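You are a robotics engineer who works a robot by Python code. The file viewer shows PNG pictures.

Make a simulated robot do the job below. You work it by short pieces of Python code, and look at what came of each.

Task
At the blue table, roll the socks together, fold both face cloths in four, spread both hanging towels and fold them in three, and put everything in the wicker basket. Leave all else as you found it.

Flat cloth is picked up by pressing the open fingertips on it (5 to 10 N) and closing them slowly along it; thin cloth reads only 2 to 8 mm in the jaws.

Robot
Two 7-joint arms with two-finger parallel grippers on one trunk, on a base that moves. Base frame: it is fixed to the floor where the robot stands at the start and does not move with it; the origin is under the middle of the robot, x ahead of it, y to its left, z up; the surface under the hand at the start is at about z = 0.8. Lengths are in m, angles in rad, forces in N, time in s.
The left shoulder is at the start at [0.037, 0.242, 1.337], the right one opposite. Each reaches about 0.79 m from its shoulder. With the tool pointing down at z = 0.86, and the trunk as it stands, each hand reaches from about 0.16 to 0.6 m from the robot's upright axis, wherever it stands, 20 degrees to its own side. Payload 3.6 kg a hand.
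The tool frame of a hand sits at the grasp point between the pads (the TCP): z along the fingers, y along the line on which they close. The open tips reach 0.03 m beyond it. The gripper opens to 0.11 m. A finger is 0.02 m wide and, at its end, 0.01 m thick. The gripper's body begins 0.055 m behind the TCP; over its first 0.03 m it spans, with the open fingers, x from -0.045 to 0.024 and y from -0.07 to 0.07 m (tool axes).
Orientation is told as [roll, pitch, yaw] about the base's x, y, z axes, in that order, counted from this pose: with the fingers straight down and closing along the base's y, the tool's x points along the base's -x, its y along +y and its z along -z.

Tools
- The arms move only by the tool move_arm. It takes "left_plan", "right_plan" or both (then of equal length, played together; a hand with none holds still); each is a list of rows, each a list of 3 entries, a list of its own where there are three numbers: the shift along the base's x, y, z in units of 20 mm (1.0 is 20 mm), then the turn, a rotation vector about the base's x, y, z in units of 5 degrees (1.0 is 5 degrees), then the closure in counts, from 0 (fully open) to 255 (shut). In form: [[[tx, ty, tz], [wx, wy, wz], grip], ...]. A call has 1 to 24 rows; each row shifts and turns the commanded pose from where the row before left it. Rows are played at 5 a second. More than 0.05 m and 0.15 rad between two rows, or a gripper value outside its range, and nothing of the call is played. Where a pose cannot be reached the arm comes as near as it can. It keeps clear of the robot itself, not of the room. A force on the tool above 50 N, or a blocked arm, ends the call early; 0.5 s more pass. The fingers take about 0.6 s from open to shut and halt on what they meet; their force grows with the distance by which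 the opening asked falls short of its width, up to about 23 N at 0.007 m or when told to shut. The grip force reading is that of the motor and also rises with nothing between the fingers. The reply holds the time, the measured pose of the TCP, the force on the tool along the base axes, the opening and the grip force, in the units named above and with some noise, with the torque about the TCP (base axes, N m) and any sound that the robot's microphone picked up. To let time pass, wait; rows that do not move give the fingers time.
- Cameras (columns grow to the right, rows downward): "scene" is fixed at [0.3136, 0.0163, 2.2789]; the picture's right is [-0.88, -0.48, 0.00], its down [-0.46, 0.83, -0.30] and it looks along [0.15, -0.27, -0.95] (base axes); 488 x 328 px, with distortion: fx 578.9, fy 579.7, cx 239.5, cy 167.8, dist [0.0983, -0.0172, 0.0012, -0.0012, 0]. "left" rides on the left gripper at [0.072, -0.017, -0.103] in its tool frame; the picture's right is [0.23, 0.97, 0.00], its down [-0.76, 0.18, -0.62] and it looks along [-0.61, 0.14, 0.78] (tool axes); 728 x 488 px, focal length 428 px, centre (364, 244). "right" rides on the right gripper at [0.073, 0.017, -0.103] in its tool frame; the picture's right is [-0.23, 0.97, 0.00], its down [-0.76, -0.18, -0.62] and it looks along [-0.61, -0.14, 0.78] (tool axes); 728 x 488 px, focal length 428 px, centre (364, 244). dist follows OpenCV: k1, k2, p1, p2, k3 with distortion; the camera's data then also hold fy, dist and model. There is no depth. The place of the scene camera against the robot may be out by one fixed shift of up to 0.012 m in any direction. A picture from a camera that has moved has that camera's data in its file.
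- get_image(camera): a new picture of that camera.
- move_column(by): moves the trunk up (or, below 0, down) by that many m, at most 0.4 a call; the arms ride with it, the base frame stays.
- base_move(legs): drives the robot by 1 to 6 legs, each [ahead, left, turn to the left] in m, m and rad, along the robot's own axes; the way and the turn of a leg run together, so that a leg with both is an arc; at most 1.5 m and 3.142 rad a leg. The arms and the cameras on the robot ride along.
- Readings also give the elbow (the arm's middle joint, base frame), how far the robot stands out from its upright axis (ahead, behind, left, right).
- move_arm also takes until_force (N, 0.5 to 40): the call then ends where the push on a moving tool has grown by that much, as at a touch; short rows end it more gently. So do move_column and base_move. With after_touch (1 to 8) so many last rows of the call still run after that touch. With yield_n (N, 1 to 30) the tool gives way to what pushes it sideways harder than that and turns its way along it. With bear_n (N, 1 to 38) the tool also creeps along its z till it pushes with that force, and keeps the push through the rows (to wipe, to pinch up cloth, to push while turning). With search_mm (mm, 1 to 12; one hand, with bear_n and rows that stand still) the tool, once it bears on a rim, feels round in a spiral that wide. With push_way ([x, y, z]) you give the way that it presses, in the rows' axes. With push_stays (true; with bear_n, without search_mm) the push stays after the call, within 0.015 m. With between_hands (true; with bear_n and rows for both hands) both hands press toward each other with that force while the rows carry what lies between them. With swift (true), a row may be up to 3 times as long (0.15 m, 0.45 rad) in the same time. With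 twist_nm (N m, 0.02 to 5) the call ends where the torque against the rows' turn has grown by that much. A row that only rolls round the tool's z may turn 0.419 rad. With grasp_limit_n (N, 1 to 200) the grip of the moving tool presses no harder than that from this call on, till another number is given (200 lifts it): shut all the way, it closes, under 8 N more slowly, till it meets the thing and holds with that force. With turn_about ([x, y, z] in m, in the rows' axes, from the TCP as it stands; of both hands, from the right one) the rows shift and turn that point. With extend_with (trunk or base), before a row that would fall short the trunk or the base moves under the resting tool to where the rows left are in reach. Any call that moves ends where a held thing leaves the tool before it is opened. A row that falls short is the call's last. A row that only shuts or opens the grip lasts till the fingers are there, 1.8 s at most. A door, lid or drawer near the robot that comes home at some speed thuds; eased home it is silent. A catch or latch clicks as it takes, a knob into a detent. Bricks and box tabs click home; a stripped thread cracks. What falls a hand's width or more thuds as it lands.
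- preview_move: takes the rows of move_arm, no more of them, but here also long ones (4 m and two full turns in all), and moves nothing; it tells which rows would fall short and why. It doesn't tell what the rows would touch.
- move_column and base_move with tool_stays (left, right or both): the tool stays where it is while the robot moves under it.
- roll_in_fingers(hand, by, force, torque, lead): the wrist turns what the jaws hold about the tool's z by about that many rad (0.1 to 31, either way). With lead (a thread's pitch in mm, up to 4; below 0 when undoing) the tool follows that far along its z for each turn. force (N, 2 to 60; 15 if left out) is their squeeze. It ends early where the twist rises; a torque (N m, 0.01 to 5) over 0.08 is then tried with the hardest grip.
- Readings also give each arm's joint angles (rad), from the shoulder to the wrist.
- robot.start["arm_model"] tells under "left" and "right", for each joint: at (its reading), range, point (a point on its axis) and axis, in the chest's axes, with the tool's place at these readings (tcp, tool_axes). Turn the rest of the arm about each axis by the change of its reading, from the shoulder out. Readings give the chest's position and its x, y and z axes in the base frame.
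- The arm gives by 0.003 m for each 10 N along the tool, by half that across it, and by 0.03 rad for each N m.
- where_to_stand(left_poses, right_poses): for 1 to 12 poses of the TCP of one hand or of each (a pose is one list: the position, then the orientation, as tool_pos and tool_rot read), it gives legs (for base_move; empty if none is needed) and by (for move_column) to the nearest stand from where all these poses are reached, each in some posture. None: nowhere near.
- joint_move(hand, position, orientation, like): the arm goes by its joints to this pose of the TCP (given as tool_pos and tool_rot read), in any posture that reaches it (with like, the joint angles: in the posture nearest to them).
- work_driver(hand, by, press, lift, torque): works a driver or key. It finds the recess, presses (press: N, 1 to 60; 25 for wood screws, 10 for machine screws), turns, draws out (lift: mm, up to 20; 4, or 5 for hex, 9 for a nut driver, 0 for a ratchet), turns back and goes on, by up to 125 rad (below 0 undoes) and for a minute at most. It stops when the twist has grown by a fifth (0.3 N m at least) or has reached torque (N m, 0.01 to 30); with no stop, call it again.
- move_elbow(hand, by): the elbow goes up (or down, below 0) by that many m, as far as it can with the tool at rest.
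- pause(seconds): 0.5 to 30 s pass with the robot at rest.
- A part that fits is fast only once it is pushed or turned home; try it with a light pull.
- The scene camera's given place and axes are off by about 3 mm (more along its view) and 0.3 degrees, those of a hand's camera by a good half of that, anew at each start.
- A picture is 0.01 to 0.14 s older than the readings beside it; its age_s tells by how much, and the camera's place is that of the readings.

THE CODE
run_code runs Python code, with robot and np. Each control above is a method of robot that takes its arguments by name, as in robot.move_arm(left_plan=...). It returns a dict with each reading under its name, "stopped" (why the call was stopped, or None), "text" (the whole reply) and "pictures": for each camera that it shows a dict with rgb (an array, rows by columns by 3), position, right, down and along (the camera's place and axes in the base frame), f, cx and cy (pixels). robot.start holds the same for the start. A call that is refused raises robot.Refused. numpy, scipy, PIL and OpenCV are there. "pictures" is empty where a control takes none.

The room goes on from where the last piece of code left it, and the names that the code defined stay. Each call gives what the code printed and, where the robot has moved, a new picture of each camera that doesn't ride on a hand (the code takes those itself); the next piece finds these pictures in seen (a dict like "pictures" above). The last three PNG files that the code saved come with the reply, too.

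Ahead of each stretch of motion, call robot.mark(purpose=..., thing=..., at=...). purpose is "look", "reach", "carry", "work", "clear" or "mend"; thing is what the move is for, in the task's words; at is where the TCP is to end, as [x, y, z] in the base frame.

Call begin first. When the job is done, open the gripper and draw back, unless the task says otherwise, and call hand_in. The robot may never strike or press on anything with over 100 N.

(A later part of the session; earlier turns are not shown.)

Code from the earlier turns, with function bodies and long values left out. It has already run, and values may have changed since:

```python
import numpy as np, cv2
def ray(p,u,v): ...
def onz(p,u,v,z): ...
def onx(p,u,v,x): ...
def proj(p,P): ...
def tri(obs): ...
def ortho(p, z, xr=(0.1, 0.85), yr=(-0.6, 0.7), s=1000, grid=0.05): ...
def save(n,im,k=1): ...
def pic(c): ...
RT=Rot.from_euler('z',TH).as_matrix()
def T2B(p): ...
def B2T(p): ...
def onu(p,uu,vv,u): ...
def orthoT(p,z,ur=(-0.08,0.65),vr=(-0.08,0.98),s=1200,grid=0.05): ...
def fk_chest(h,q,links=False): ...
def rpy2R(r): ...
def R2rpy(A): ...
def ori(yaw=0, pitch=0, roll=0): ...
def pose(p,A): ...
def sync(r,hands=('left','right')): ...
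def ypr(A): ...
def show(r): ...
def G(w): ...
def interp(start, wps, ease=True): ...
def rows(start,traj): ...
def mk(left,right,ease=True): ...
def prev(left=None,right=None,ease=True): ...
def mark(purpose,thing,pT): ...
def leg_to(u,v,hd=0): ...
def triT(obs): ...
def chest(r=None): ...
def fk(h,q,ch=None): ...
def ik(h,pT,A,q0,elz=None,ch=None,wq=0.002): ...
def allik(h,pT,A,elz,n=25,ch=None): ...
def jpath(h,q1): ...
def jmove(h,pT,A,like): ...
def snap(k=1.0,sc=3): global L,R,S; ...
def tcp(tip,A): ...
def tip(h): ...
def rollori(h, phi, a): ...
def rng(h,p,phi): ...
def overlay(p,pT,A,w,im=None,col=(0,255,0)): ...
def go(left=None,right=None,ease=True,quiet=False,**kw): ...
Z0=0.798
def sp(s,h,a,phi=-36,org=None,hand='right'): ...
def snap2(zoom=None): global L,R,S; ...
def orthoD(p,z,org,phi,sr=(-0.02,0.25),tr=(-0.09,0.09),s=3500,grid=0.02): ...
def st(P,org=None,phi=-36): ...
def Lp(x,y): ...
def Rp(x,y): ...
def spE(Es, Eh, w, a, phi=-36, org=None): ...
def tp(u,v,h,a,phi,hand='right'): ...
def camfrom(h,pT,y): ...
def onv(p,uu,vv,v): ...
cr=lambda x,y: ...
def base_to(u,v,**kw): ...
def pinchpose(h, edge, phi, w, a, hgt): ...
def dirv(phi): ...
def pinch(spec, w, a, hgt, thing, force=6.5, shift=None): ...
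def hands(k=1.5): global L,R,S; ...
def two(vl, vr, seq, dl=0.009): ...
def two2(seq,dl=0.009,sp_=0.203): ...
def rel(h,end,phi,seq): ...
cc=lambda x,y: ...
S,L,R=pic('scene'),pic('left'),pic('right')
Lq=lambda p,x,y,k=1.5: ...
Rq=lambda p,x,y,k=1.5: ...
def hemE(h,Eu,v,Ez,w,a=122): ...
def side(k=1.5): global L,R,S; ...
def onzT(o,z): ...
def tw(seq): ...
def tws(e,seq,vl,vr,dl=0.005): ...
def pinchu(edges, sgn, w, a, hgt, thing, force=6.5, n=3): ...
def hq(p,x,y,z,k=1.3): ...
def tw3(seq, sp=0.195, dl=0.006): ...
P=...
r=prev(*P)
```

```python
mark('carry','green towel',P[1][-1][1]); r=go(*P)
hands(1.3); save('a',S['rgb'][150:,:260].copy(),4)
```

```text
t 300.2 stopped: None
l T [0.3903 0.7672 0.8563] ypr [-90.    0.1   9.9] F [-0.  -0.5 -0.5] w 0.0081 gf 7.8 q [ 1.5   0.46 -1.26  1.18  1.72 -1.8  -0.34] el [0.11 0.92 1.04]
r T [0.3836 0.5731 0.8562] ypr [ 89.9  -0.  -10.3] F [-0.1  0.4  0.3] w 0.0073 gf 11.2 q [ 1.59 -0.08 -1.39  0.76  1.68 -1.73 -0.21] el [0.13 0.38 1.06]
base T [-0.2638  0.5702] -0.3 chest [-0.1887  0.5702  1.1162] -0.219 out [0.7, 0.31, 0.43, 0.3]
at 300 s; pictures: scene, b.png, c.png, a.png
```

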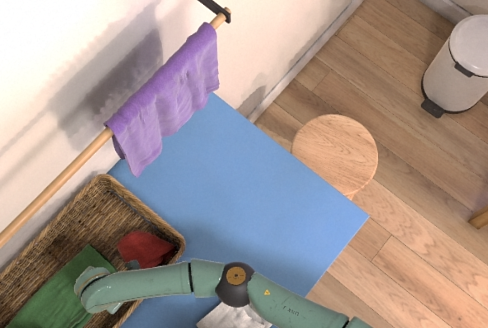

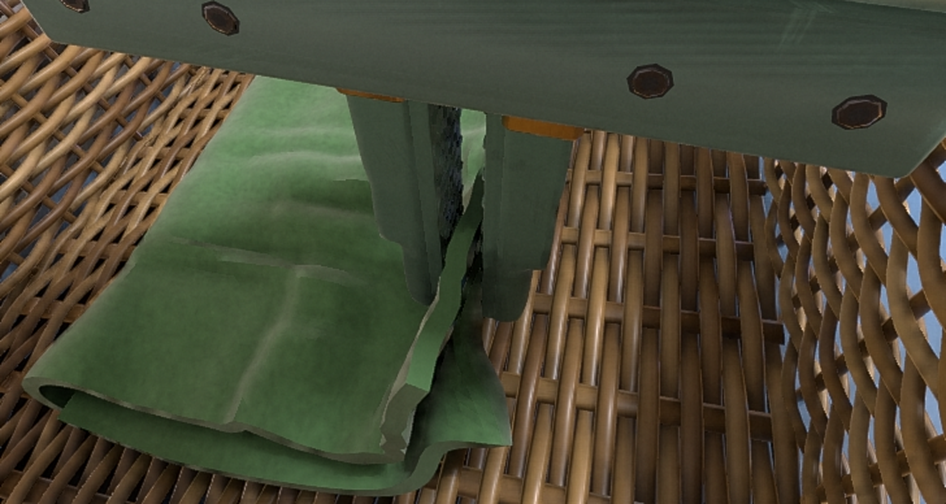

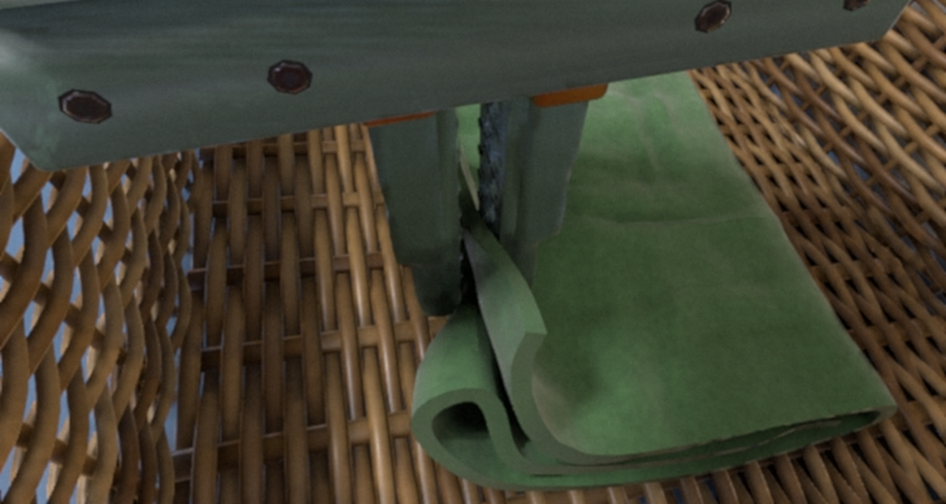

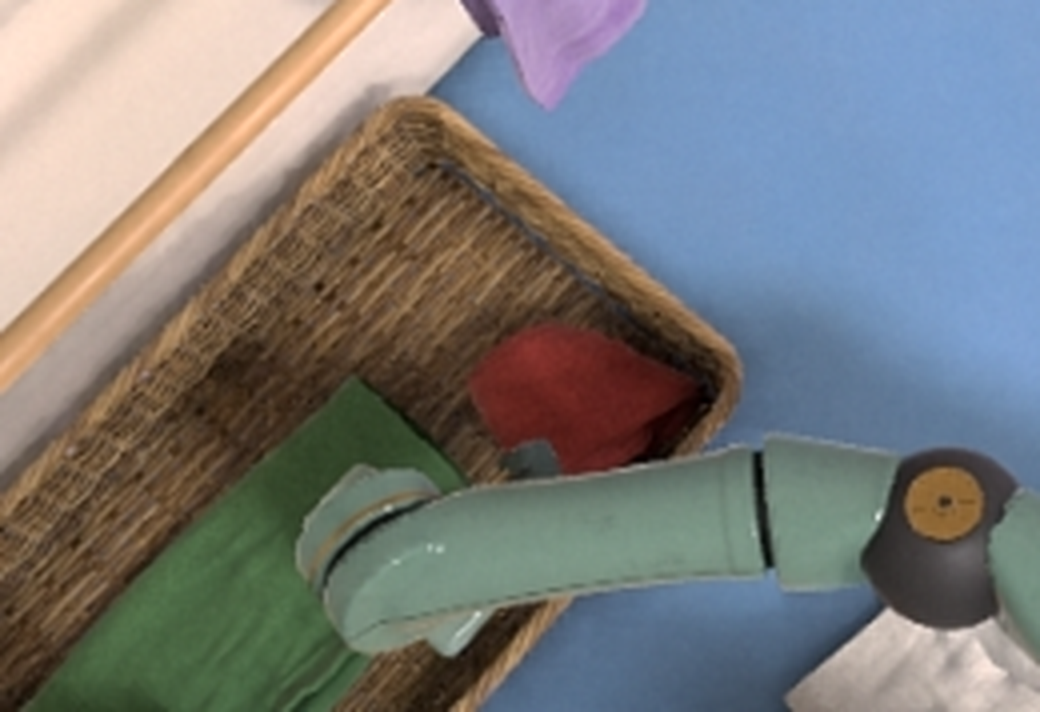

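```python
g0=G(0.022)
P=tw3([(3,0.381,0.572,0.830,8,g0),(4,0.353,0.572,0.829,3,g0),(4,0.362,0.572,0.92,8,g0)],dl=0.007)
r=prev(*P)
if 'every row is in reach' in r['text']:
    mark('clear','green towel',P[1][-1][1]); r=go(*P)
    hands(1.3); save('a',S['rgb'][150:,:260].copy(),4)
```

```text
left rows 11 max step 0.031 0.022
right rows 11 max step 0.031 0.022
(every 1) every row is in reach
t 302.9 stopped: None
l T [0.366  0.7679 0.9483] ypr [-90.    0.2   8.1] F [ 0.2 -0.3 -0.3] w 0.0221 gf 0.0 q [ 1.68  0.53 -1.29  1.32  2.   -2.03 -0.14] el [0.11 0.95 1.09]
r T [0.3585 0.5707 0.9495] ypr [90.2  0.1 -8.3] F [-0.5  0.5 -0.5] w 0.0216 gf 0.1 q [ 1.74  0.   -1.36  0.98  1.95 -2.    0.02] el [0.14 0.35 1.1 ]
base T [-0.2638  0.5702] -0.3 chest [-0.1887  0.5699  1.1164] -0.219 out [0.68, 0.31, 0.45, 0.3]
at 303 s; pictures: scene, b.png, c.png, a.png
```

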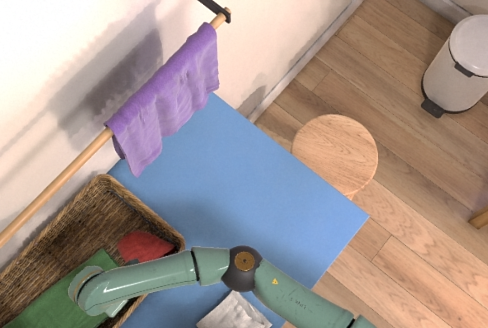

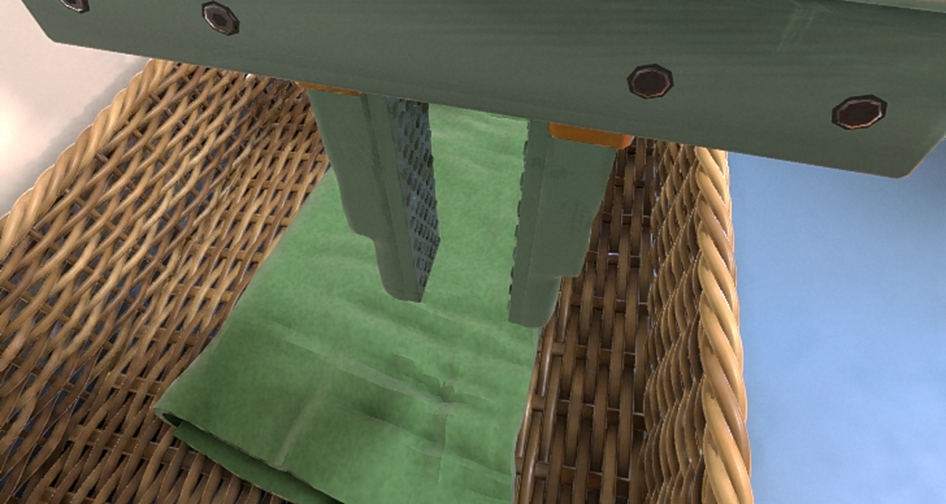

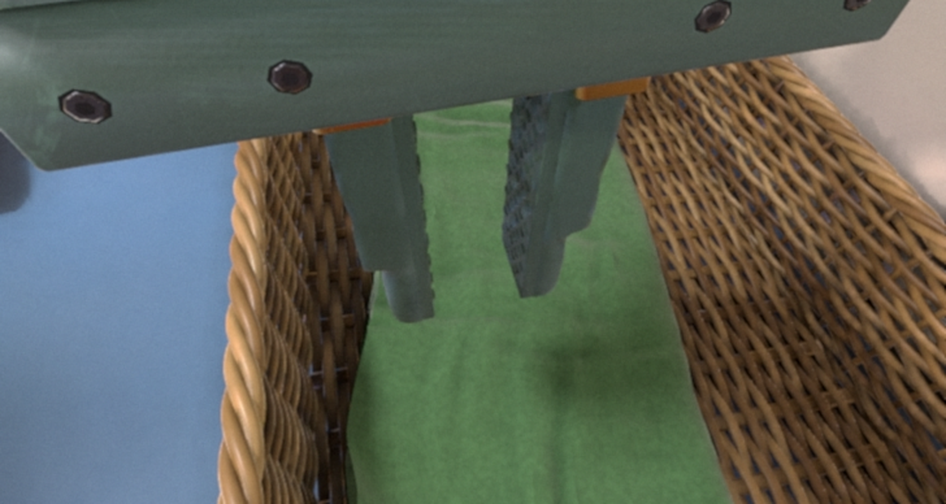

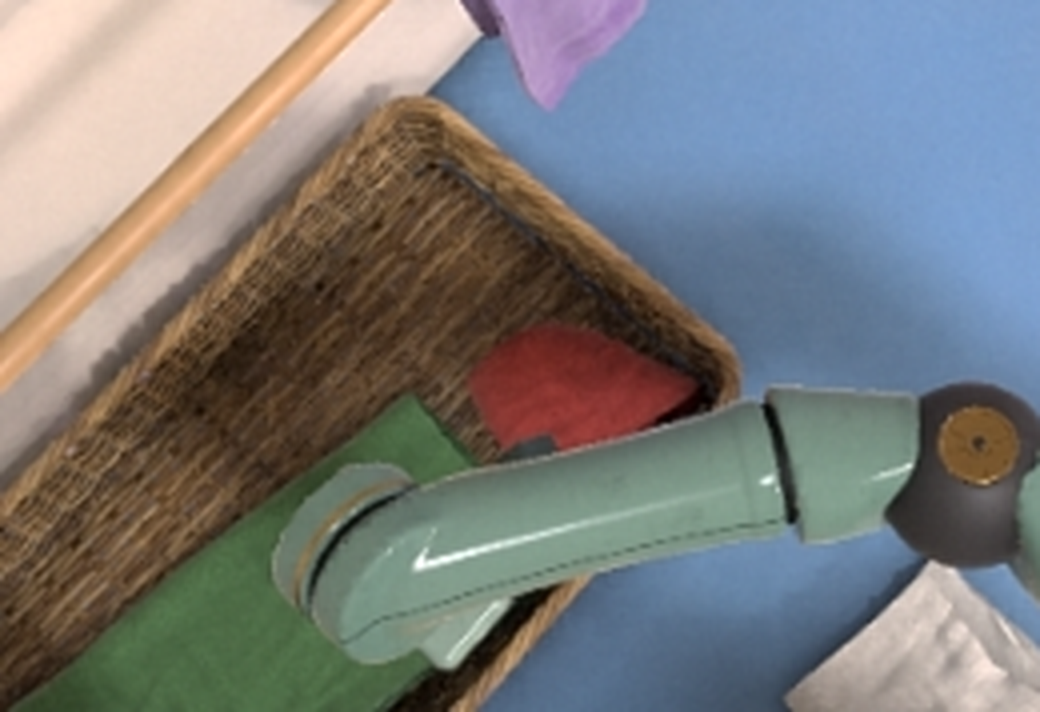

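```python
save('a',np.hstack([orthoT(p,0.815,(0.27,0.62),(0.42,0.92),1400) for p in (L,R)]))
save('b',orthoT(S,0.815,(0.27,0.62),(0.35,0.92),1600))
save('c',np.hstack([L['rgb'][::-1,::-1],R['rgb'][::-1,::-1]]))
```

```text
at 303 s; pictures: a.png, b.png, c.png
```

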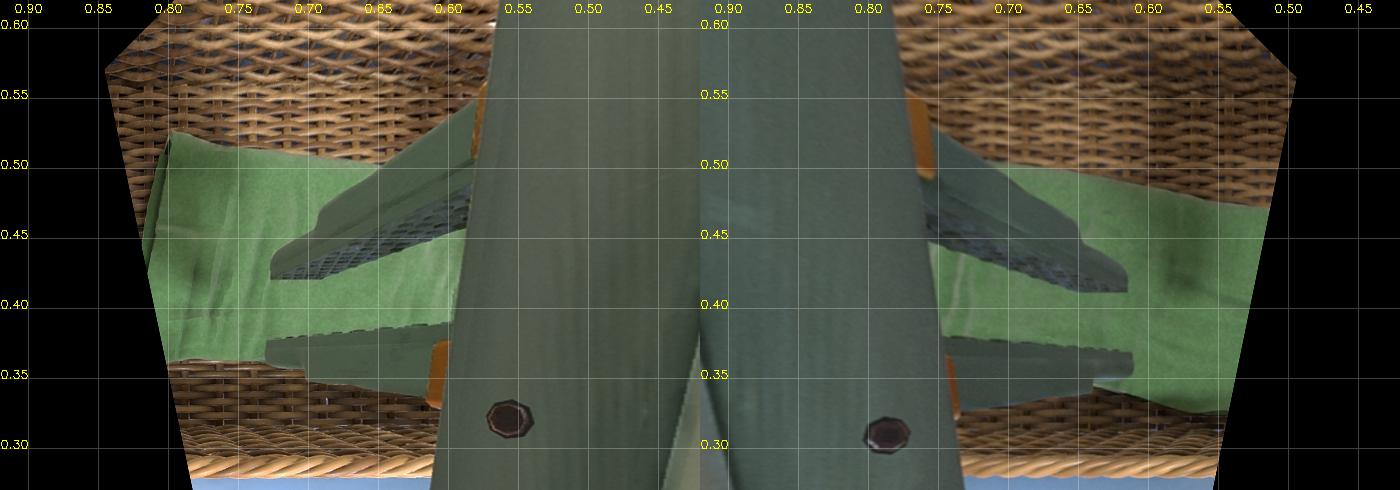

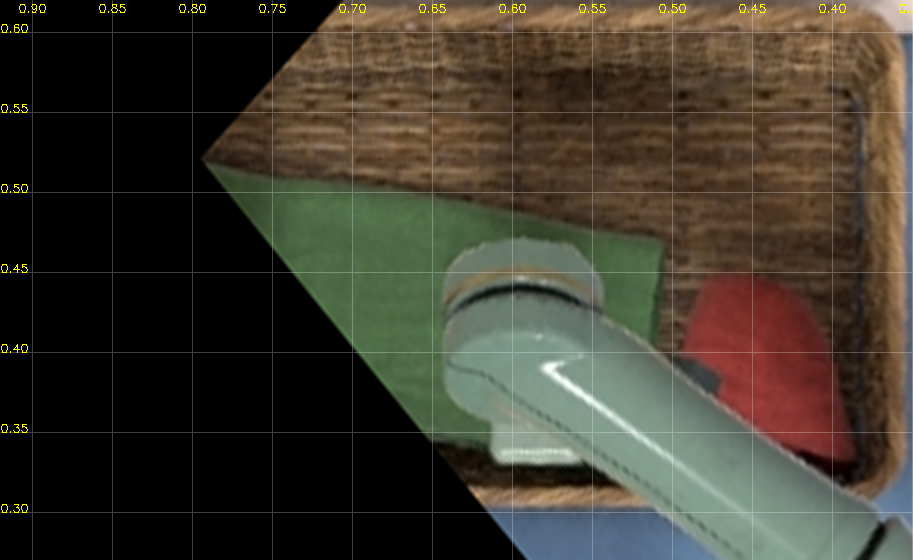

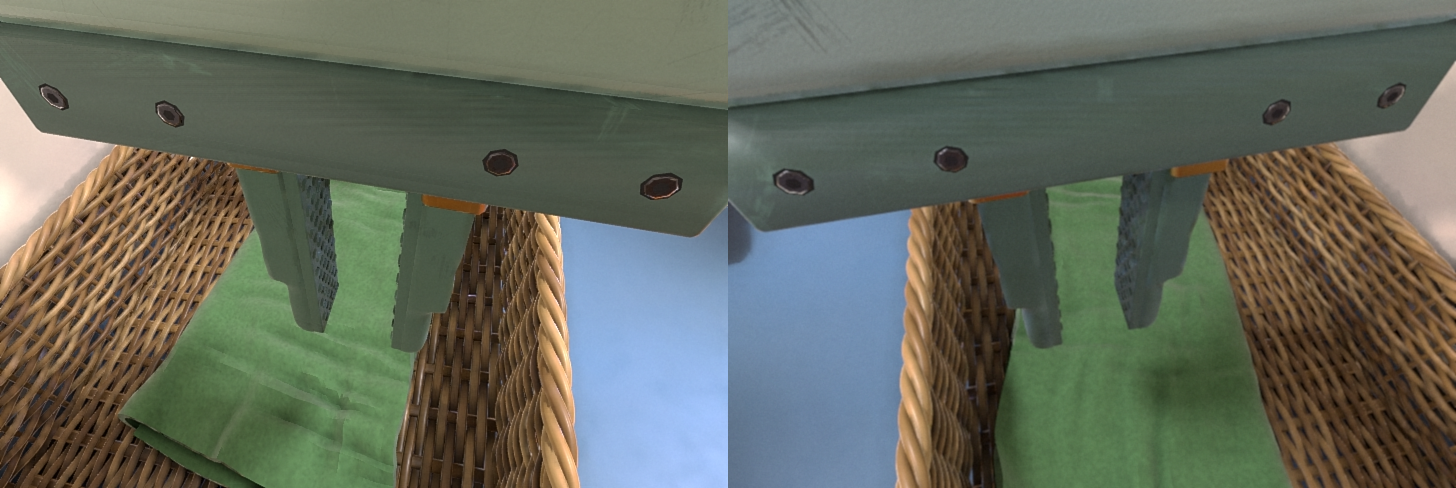

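```python
P=tw([(6,0.345,0.965,32,0.683,0.455,G(0.055))])
r=prev(*P)
if 'every row is in reach' in r['text']:
    mark('reach','purple towel',P[1][-1][1]); r=go(*P)
    hands(1.6); save('a',orthoT(S,0.815,(0.27,0.62),(0.35,0.92),1600))
```

```text
left rows 6 max step 0.024 0.07
right rows 6 max step 0.03 0.07
(every 1) every row is in reach
t 305.2 stopped: None
l T [0.3287 0.6826 0.9908] ypr [-89.8  -0.3  32.1] F [ 0.1 -1.  -1.1] w 0.0549 gf 0.1 q [ 1.71  0.53 -1.34  1.8   1.64 -1.94  0.27] el [0.12 0.94 1.1 ]
r T [0.3283 0.456  0.9909] ypr [ 90.1   0.2 -32.1] F [-0.5  0.2  0.1] w 0.0552 gf 0.1 q [ 1.72  0.52 -1.36  1.8   1.64 -1.9   0.25] el [0.11 0.19 1.1 ]
base T [-0.2638  0.5702] -0.3 chest [-0.189   0.57    1.1165] -0.218 out [0.64, 0.31, 0.44, 0.44]
at 305 s; pictures: scene, b.png, c.png, a.png
```

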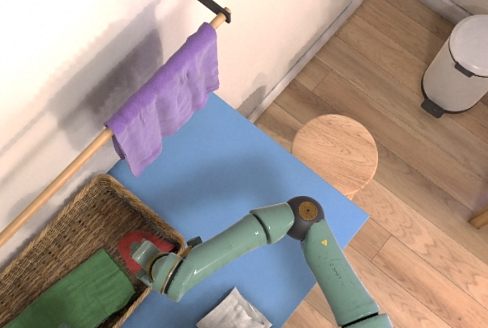

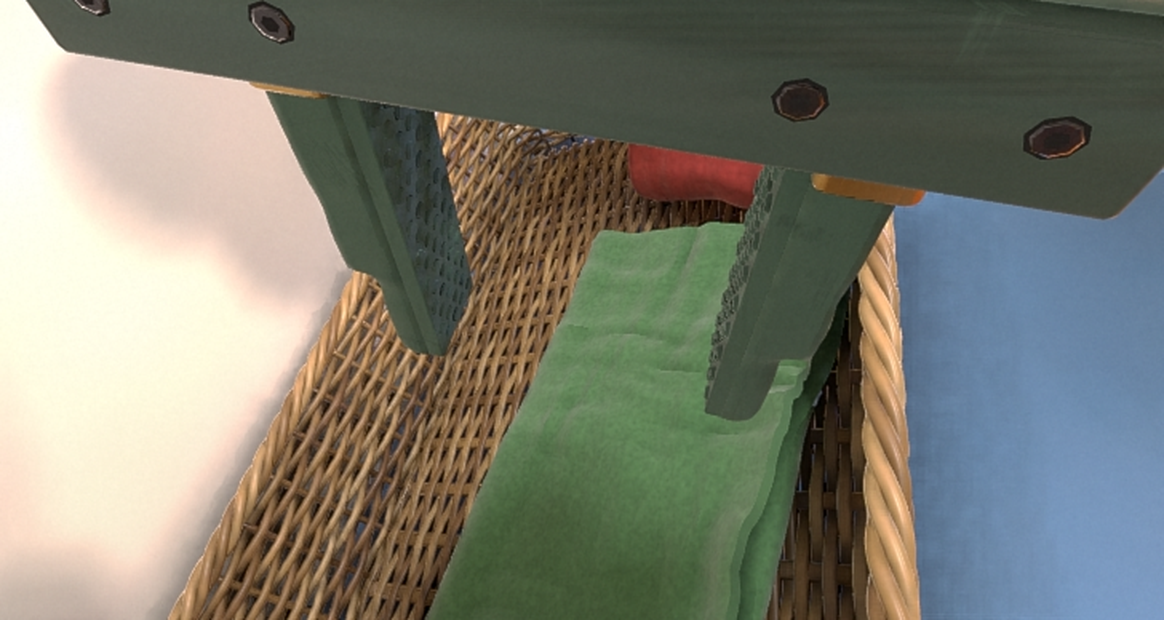

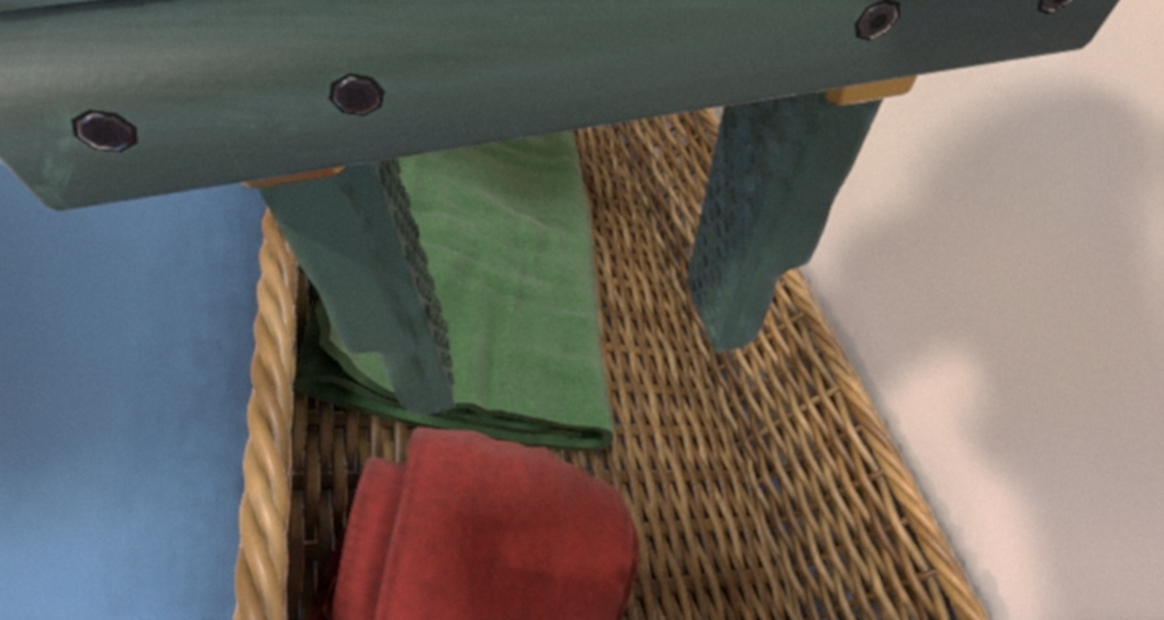

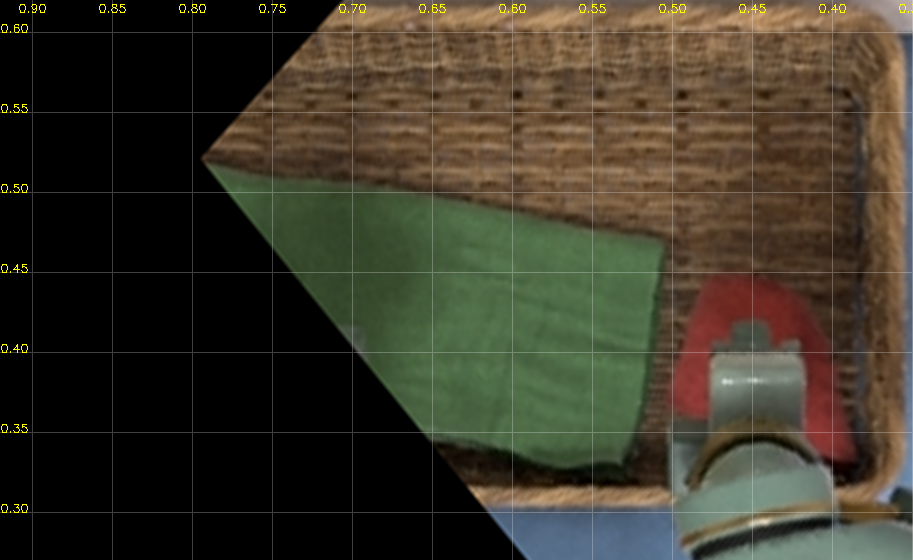

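```python
mark('reach','purple towel',[0.328,0.094,0.99])
r=base_to(-0.268,0.209)
vL,vR=0.323,0.094; uL,uR=0.449,0.446
Lw=[(7,*tp(0.345,vL,1.02-Z0,82,0,'left'),G(0.055)),(6,*hemE('left',uL-0.04,vL,1.05,0.055))]
Rw=[(7,*tp(0.34,vR,1.02-Z0,82,0,'right'),G(0.055)),(6,*hemE('right',uR-0.04,vR,1.05,0.055))]
S5,L5,R5=pic('scene'),pic('left'),pic('right')
r=prev(Lw,Rw)
if 'every row' in r['text']:
    mark('reach','purple towel',Rw[-1][1])
    r=go(Lw,Rw); side(); save('a',S['rgb'][:230,40:330],4)
```

```text
t 308.0 stopped: None
l T [0.3249 0.3171 0.9905] ypr [-89.3  -0.3  32.1] F [ 0.  -1.1 -0.8] w 0.0549 gf 0.0 q [ 1.71  0.53 -1.34  1.8   1.64 -1.94  0.27] el [0.11 0.58 1.1 ]
r T [0.3264 0.0906 0.9909] ypr [ 90.6   0.2 -32.1] F [-0.2 -0.   0.2] w 0.0552 gf 0.1 q [ 1.72  0.52 -1.36  1.8   1.64 -1.9   0.25] el [ 0.11 -0.17  1.1 ]
base T [-0.271   0.2046] 0.5 chest [-0.1917  0.2001  1.1165] -0.218 out [0.64, 0.32, 0.44, 0.44]
[]
left rows 13 max step 0.015 0.124
right rows 13 max step 0.015 0.124
(every 1) every row is in reach
t 311.1 stopped: None
l T [0.369  0.3233 1.0575] ypr [-89.8  -0.2 122. ] F [ 0.7 -2.2 -0.7] w 0.0549 gf 0.1 q [ 1.5   0.54 -1.7   1.75 -0.39 -1.72  0.88] el [0.09 0.58 1.03]
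r T [0.3656 0.0945 1.0569] ypr [  90.     0.1 -121.9] F [-0.6 -0.3 -0.4] w 0.0552 gf 0.1 q [ 1.55  0.5  -1.77  1.75 -0.3  -1.81  0.93] el [ 0.11 -0.16  1.04]
base T [-0.2711  0.2045] 0.5 chest [-0.1919  0.2008  1.1172] -0.218 out [0.68, 0.32, 0.44, 0.43]
at 311 s; pictures: scene, b.png, a.png
```

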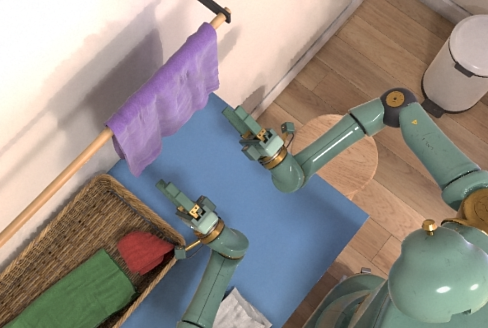

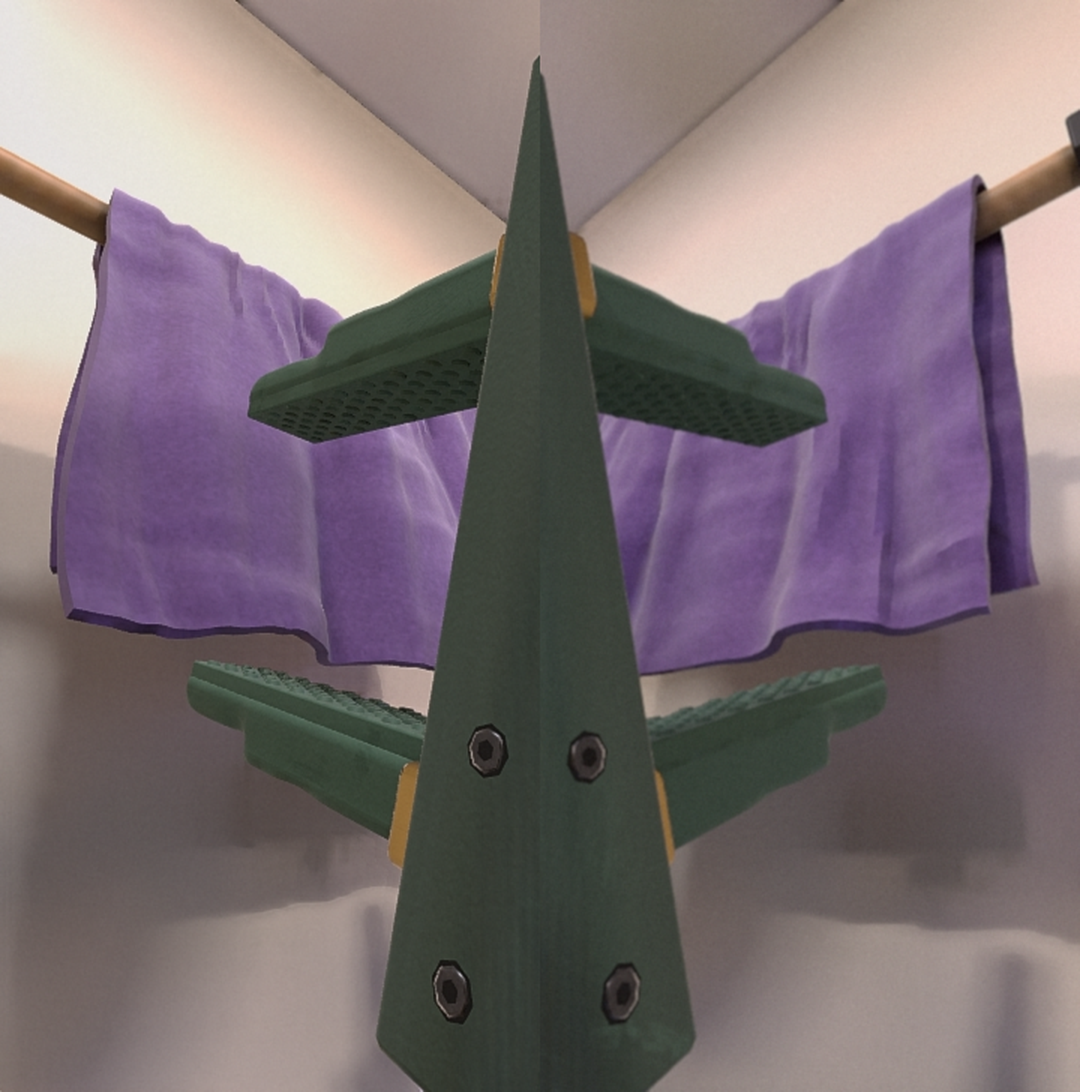

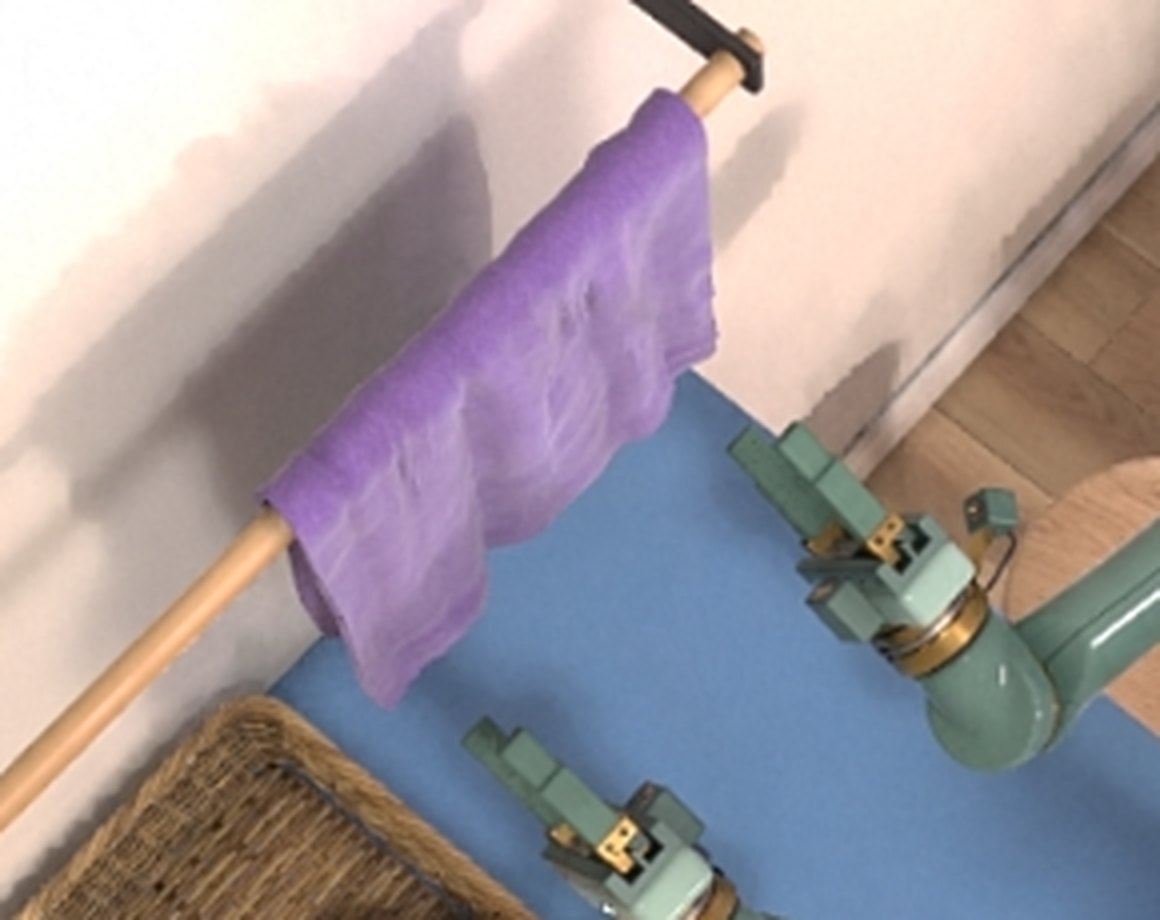

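```python
print('left',triT([Lq(L,70,616),(S,388/4+40,708/4)]))
print('right',triT([Rq(R,990-348,612),(S,715/4+40,355/4)]))
for u in (0.44,0.45,0.46): print(u,onu(*Lq(L,70,616),u),onu(*Rq(R,990-348,612),u))
print('hem L',[onzT(Lq(L,*p),1.075).round(3) for p in ((70,616),(120,625),(170,633),(230,634),(290,632))])
print('hem R',[onzT(Rq(R,p[0]-348,p[1]),1.075).round(3) for p in ((990,612),(940,622),(890,631),(840,628))])
print('back',[onu(*Lq(L,52,572),u).round(3) for u in (0.47,0.48)],[onu(*Rq(R,1040-348,583),u).round(3) for u in (0.47,0.48)])
print('scene hem',[onzT((S,x/4+40,y/4),1.075).round(3) for x,y in ((388,708),(410,682),(440,655),(715,355),(690,366),(672,385))])
```

```text
left (array([0.4436, 0.3465, 1.0748]), array([0.0036, 0.0036]))
right (array([0.4425, 0.0724, 1.0773]), array([0.0011, 0.0011]))
0.44 [0.44   0.3513 1.0722] [0.44   0.0726 1.0755]
0.45 [0.45   0.3483 1.0778] [0.45   0.0759 1.0813]
0.46 [0.46   0.3453 1.0834] [0.46   0.0792 1.087 ]
hem L [array([0.445, 0.35 , 1.075]), array([0.446, 0.337, 1.075]), array([0.446, 0.322, 1.075]), array([0.442, 0.305, 1.075]), array([0.435, 0.289, 1.075])]
hem R [array([0.439, 0.072, 1.075]), array([0.44 , 0.086, 1.075]), array([0.441, 0.101, 1.075]), array([0.434, 0.114, 1.075])]
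back [array([0.47 , 0.348, 1.103]), array([0.48 , 0.346, 1.109])] [array([0.47 , 0.067, 1.1  ]), array([0.48 , 0.07 , 1.106])]
scene hem [array([0.442, 0.343, 1.075]), array([0.443, 0.325, 1.075]), array([0.442, 0.303, 1.075]), array([0.444, 0.07 , 1.075]), array([0.45 , 0.085, 1.075]), array([0.45 , 0.1  , 1.075])]
at 311 s; pictures: none, as the robot has not moved
```

```python
vL,vR=0.323,0.098; uL,uR=0.446,0.442
Lw=[(4,*hemE('left',uL+0.015,vL,1.062,0.055)),(3,*hemE('left',uL+0.019,vL,1.087,0.052)),(5,*hemE('left',uL+0.016,vL,1.089,0.004)[:2],255),(3,None,None,255)]
Rw=[(4,*hemE('right',uR+0.015,vR,1.062,0.055)),(3,*hemE('right',uR+0.020,vR,1.087,0.052)),(5,*hemE('right',uR+0.017,vR,1.089,0.004)[:2],255),(3,None,None,255)]
r=prev(Lw,Rw)
if 'every row' in r['text']:
    mark('reach','purple towel',Rw[2][1])
    r=go(Lw,Rw,ease=False); side(); save('a',S['rgb'][:230,40:330],4)
```

```text
left rows 15 max step 0.018 0.0
right rows 15 max step 0.018 0.0
(every 1) every row is in reach
t 314.3 stopped: None
l T [0.4359 0.3234 1.0746] ypr [-90.   -0.1 121.9] F [ 0.7 -2.3 -0.5] w 0.0031 gf 22.9 q [ 1.58  0.45 -1.71  1.48 -0.41 -1.53  0.94] el [0.11 0.55 1.05]
r T [0.4322 0.0979 1.0748] ypr [  89.9   -0.  -121.9] F [-0.7 -0.2  0.5] w 0.0045 gf 22.8 q [ 1.63  0.4  -1.78  1.47 -0.32 -1.62  0.97] el [ 0.12 -0.14  1.06]
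base T [-0.271   0.2045] 0.5 chest [-0.1915  0.2009  1.1158] -0.219 out [0.74, 0.32, 0.42, 0.41]
at 315 s; pictures: scene, b.png, a.png
```

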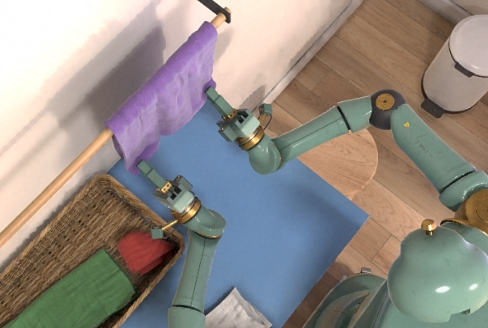

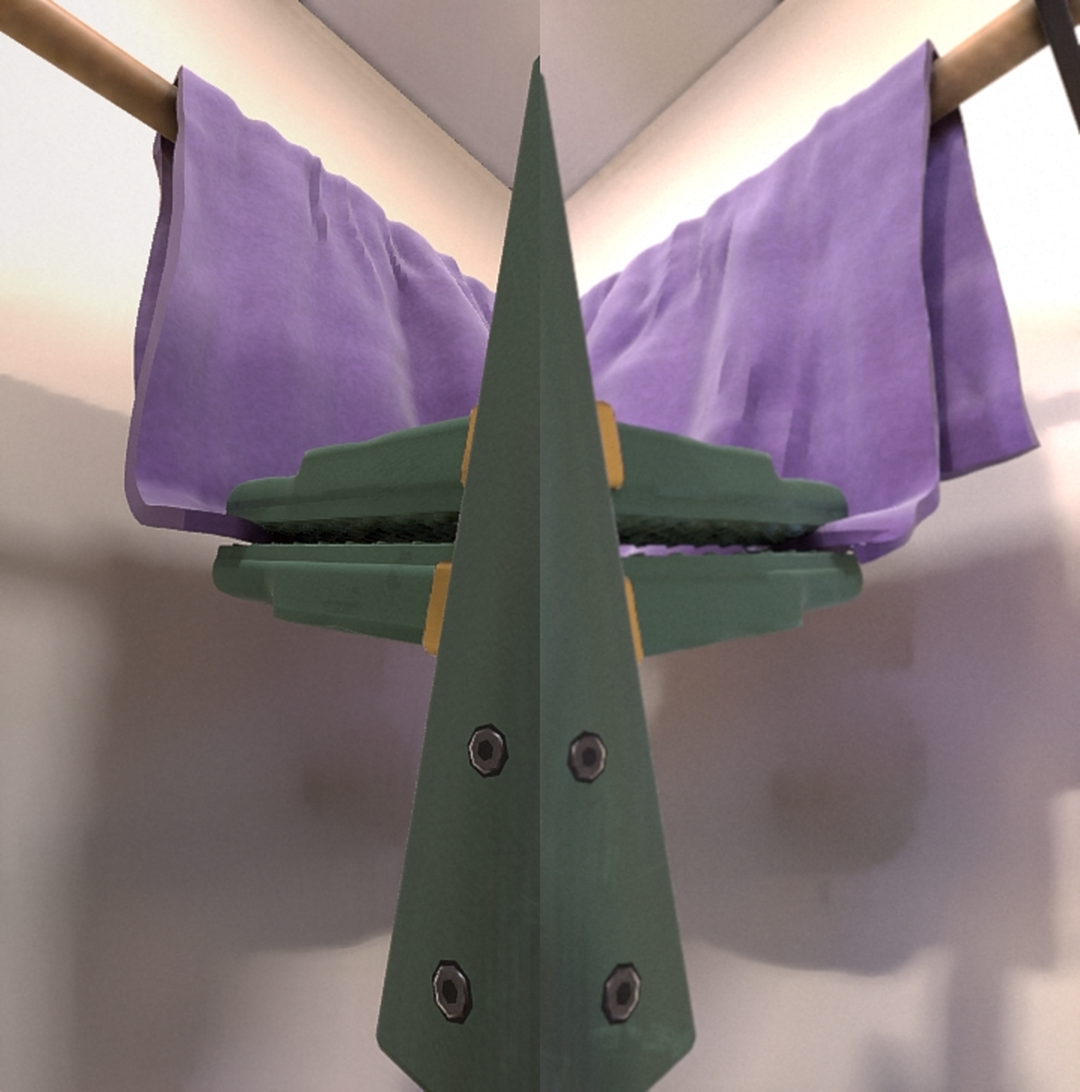

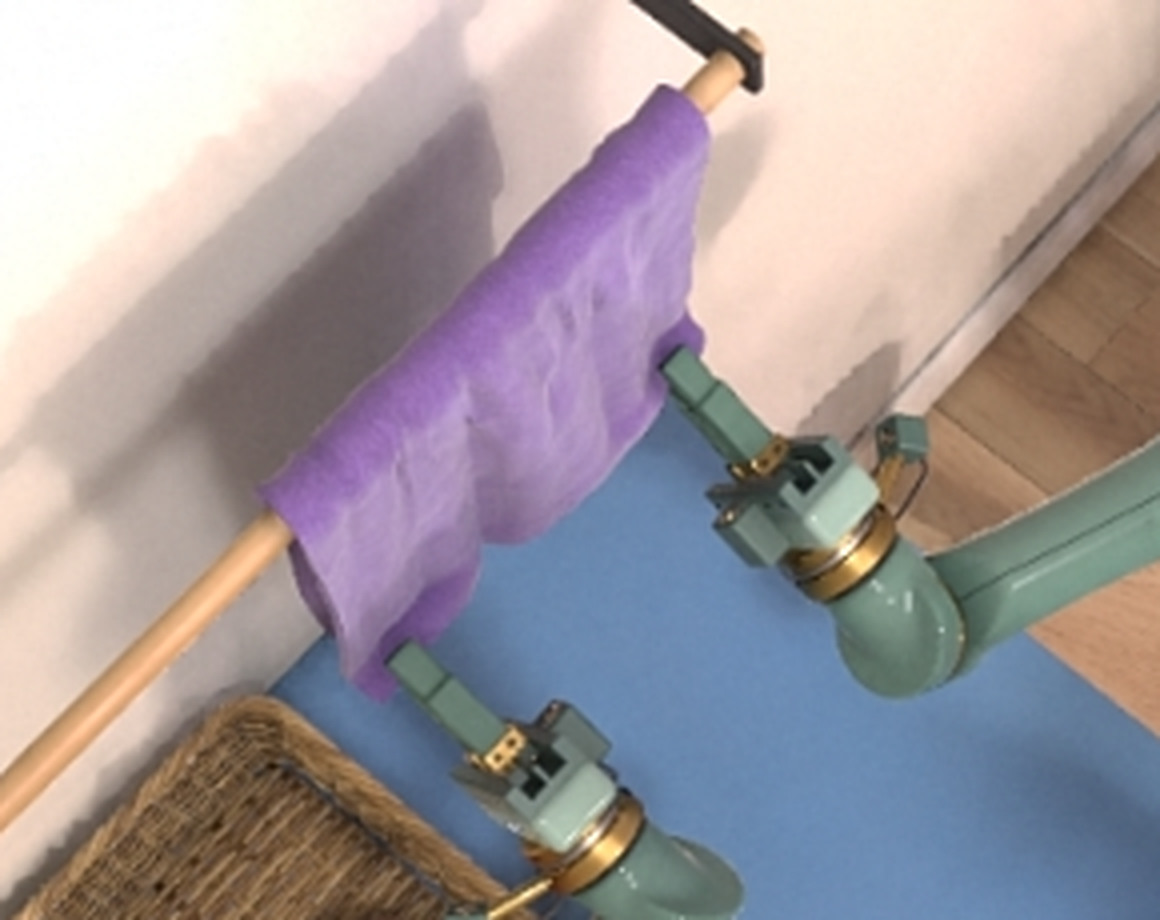

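```python
P=tw([(4,0.385,1.115,120,0.323,0.096,255),(4,0.30,1.19,108,0.323,0.092,255),(4,0.255,1.29,86,0.322,0.087,255),(4,0.235,1.37,60,0.320,0.082,255)])
r=prev(*P)
if 'every row' in r['text']:
    mark('carry','purple towel',P[1][-1][1]); r=go(*P)
    if min(r['left_grip_width'],r['right_grip_width'])>0.0015:
        mark('carry','purple towel',[-0.06,0.06,1.385]); r=base_to(-0.54,0.183)
    print(tip('left'),tip('right'))
    snap(1.0,2)
```

```text
left rows 16 max step 0.033 0.113
right rows 16 max step 0.033 0.113
(every 1) every row is in reach
t 318.7 stopped: None
l T [0.2092 0.3206 1.3856] ypr [-89.8  -0.1  59.9] F [ 0.3 -1.8 -1.4] w 0.0028 gf 22.9 q [ 2.48  0.44 -1.1   1.67  2.22 -2.45  0.48] el [0.04 0.55 1.31]
r T [0.2089 0.082  1.3857] ypr [ 89.8  -0.  -59.9] F [-0.2  0.2  0.4] w 0.0042 gf 22.9 q [ 2.48  0.44 -1.1   1.68  2.22 -2.46  0.49] el [ 0.04 -0.15  1.31]
base T [-0.2711  0.2046] 0.5 chest [-0.1919  0.2006  1.1165] -0.218 out [0.51, 0.32, 0.42, 0.43]
t 321.2 stopped: None
l T [-0.0546  0.2961  1.385 ] ypr [-90.3  -0.1  59.9] F [ 0.3 -2.  -1.4] w 0.0031 gf 23.3 q [ 2.48  0.44 -1.1   1.67  2.22 -2.45  0.48] el [-0.22  0.53  1.31]
r T [-0.0574  0.0578  1.3852] ypr [ 89.3  -0.1 -59.9] F [-0.3  0.1 -0.5] w 0.0042 gf 23.0 q [ 2.48  0.44 -1.1   1.68  2.22 -2.46  0.49] el [-0.22 -0.17  1.31]
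base T [-0.535   0.1809] -0.3 chest [-0.4573  0.1796  1.1166] -0.218 out [0.51, 0.3, 0.42, 0.43]
[]
[-0.0287  0.296   1.37  ] [-0.0314  0.0575  1.3702]
at 321 s; pictures: scene, a.png, b.png, c.png
```

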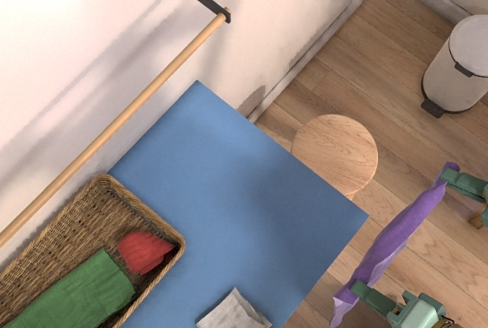

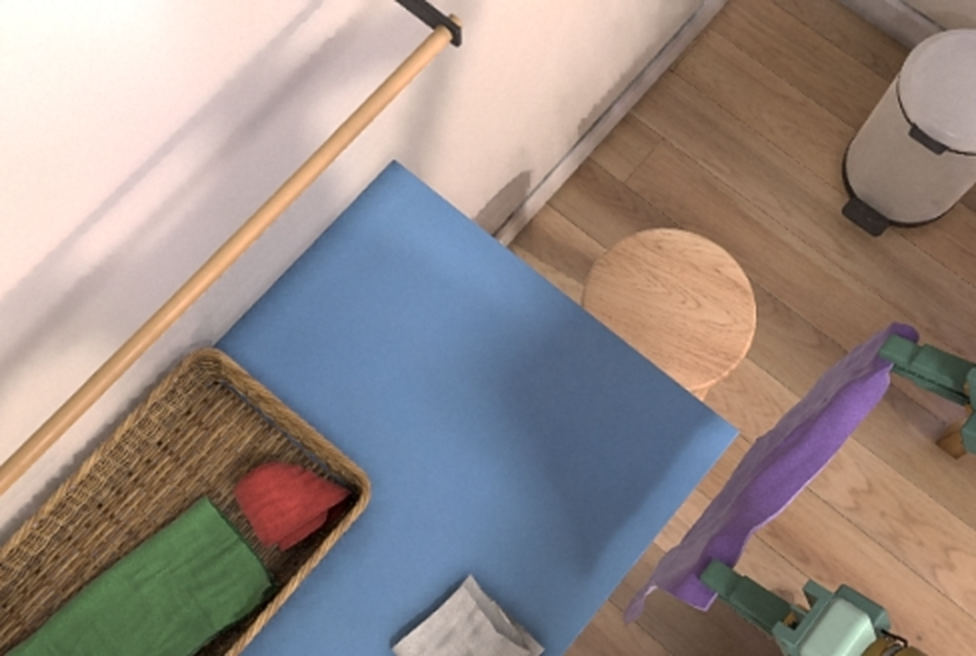

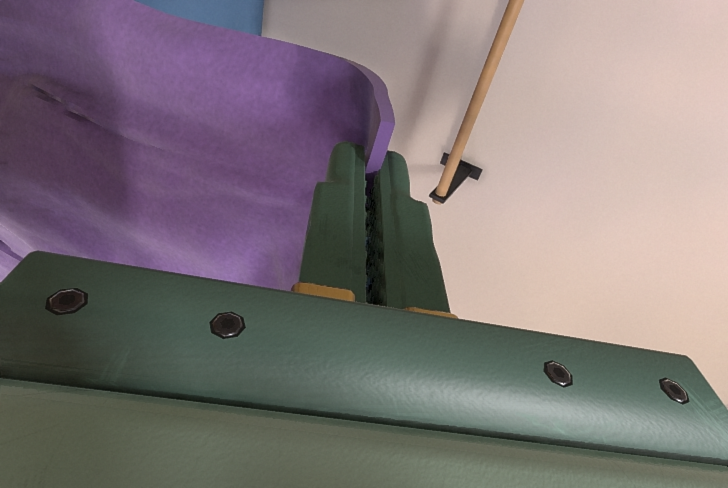

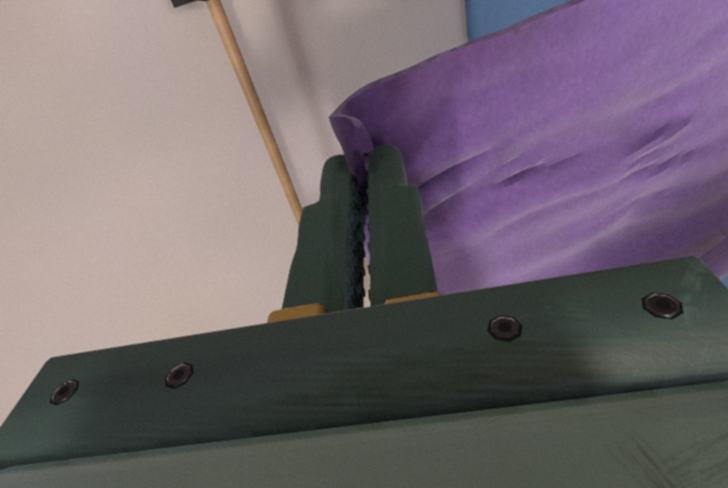

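```python
P=tw([(6,-0.028,1.19,53,0.297,0.055,255),(6,-0.022,0.99,45,0.298,0.054,255),(5,0.05,0.866,40,0.298,0.054,255)])
r=prev(*P)
if 'every row is in reach' in r['text']:
    mark('work','purple towel',P[1][-1][1]); r=go(*P)
    S,L,R=pic('scene'),pic('left'),pic('right'); save('a',S['rgb'][150:328,240:440].copy(),5)
    if min(r['left_grip_width'],r['right_grip_width'])>0.0015:
        mark('work','purple towel',[0.30,0.055,0.889]); r=base_to(-0.268,0.183)
    print(tip('left'),tip('right'))
    S,L,R=pic('scene'),pic('left'),pic('right'); save('b',orthoT(S,0.803,(-0.08,0.62),(-0.08,0.5),1400)); save('c',np.hstack([L['rgb'],R['rgb']]))
```

```text
left rows 17 max step 0.039 0.023
right rows 17 max step 0.039 0.023
(every 1) every row is in reach
t 327.4 stopped: None
l T [0.0296 0.2984 0.889 ] ypr [-89.7  -0.   39.7] F [-0.3 -1.3 -1.1] w 0.0028 gf 23.3 q [ 1.44  0.61 -1.41  2.    1.17 -1.81  0.36] el [-0.18  0.57  1.02]
r T [0.0299 0.0546 0.8897] ypr [ 90.    0.2 -39.9] F [-0.9  0.3  0.6] w 0.0042 gf 22.9 q [ 1.41  0.61 -1.39  2.    1.16 -1.8   0.32] el [-0.19 -0.22  1.02]
base T [-0.535   0.1809] -0.3 chest [-0.458   0.1797  1.1172] -0.217 out [0.6, 0.3, 0.46, 0.46]
t 331.9 stopped: None
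l T [0.297  0.3012 0.8893] ypr [-89.6  -0.   39.8] F [-0.2 -1.5 -1. ] w 0.0028 gf 22.2 q [ 1.44  0.6  -1.41  2.    1.17 -1.81  0.36] el [0.09 0.58 1.02]
r T [0.298  0.0571 0.8893] ypr [ 90.2   0.2 -39.9] F [-0.8  0.4  0.2] w 0.0042 gf 23.2 q [ 1.41  0.61 -1.39  2.    1.16 -1.8   0.32] el [ 0.08 -0.22  1.02]
base T [-0.2709  0.1838] -0.3 chest [-0.1905  0.1816  1.1171] -0.217 out [0.6, 0.32, 0.46, 0.46]
[]
[0.3162 0.3013 0.8663] [0.3172 0.0573 0.8663]
at 332 s; pictures: scene, a.png, b.png, c.png
```

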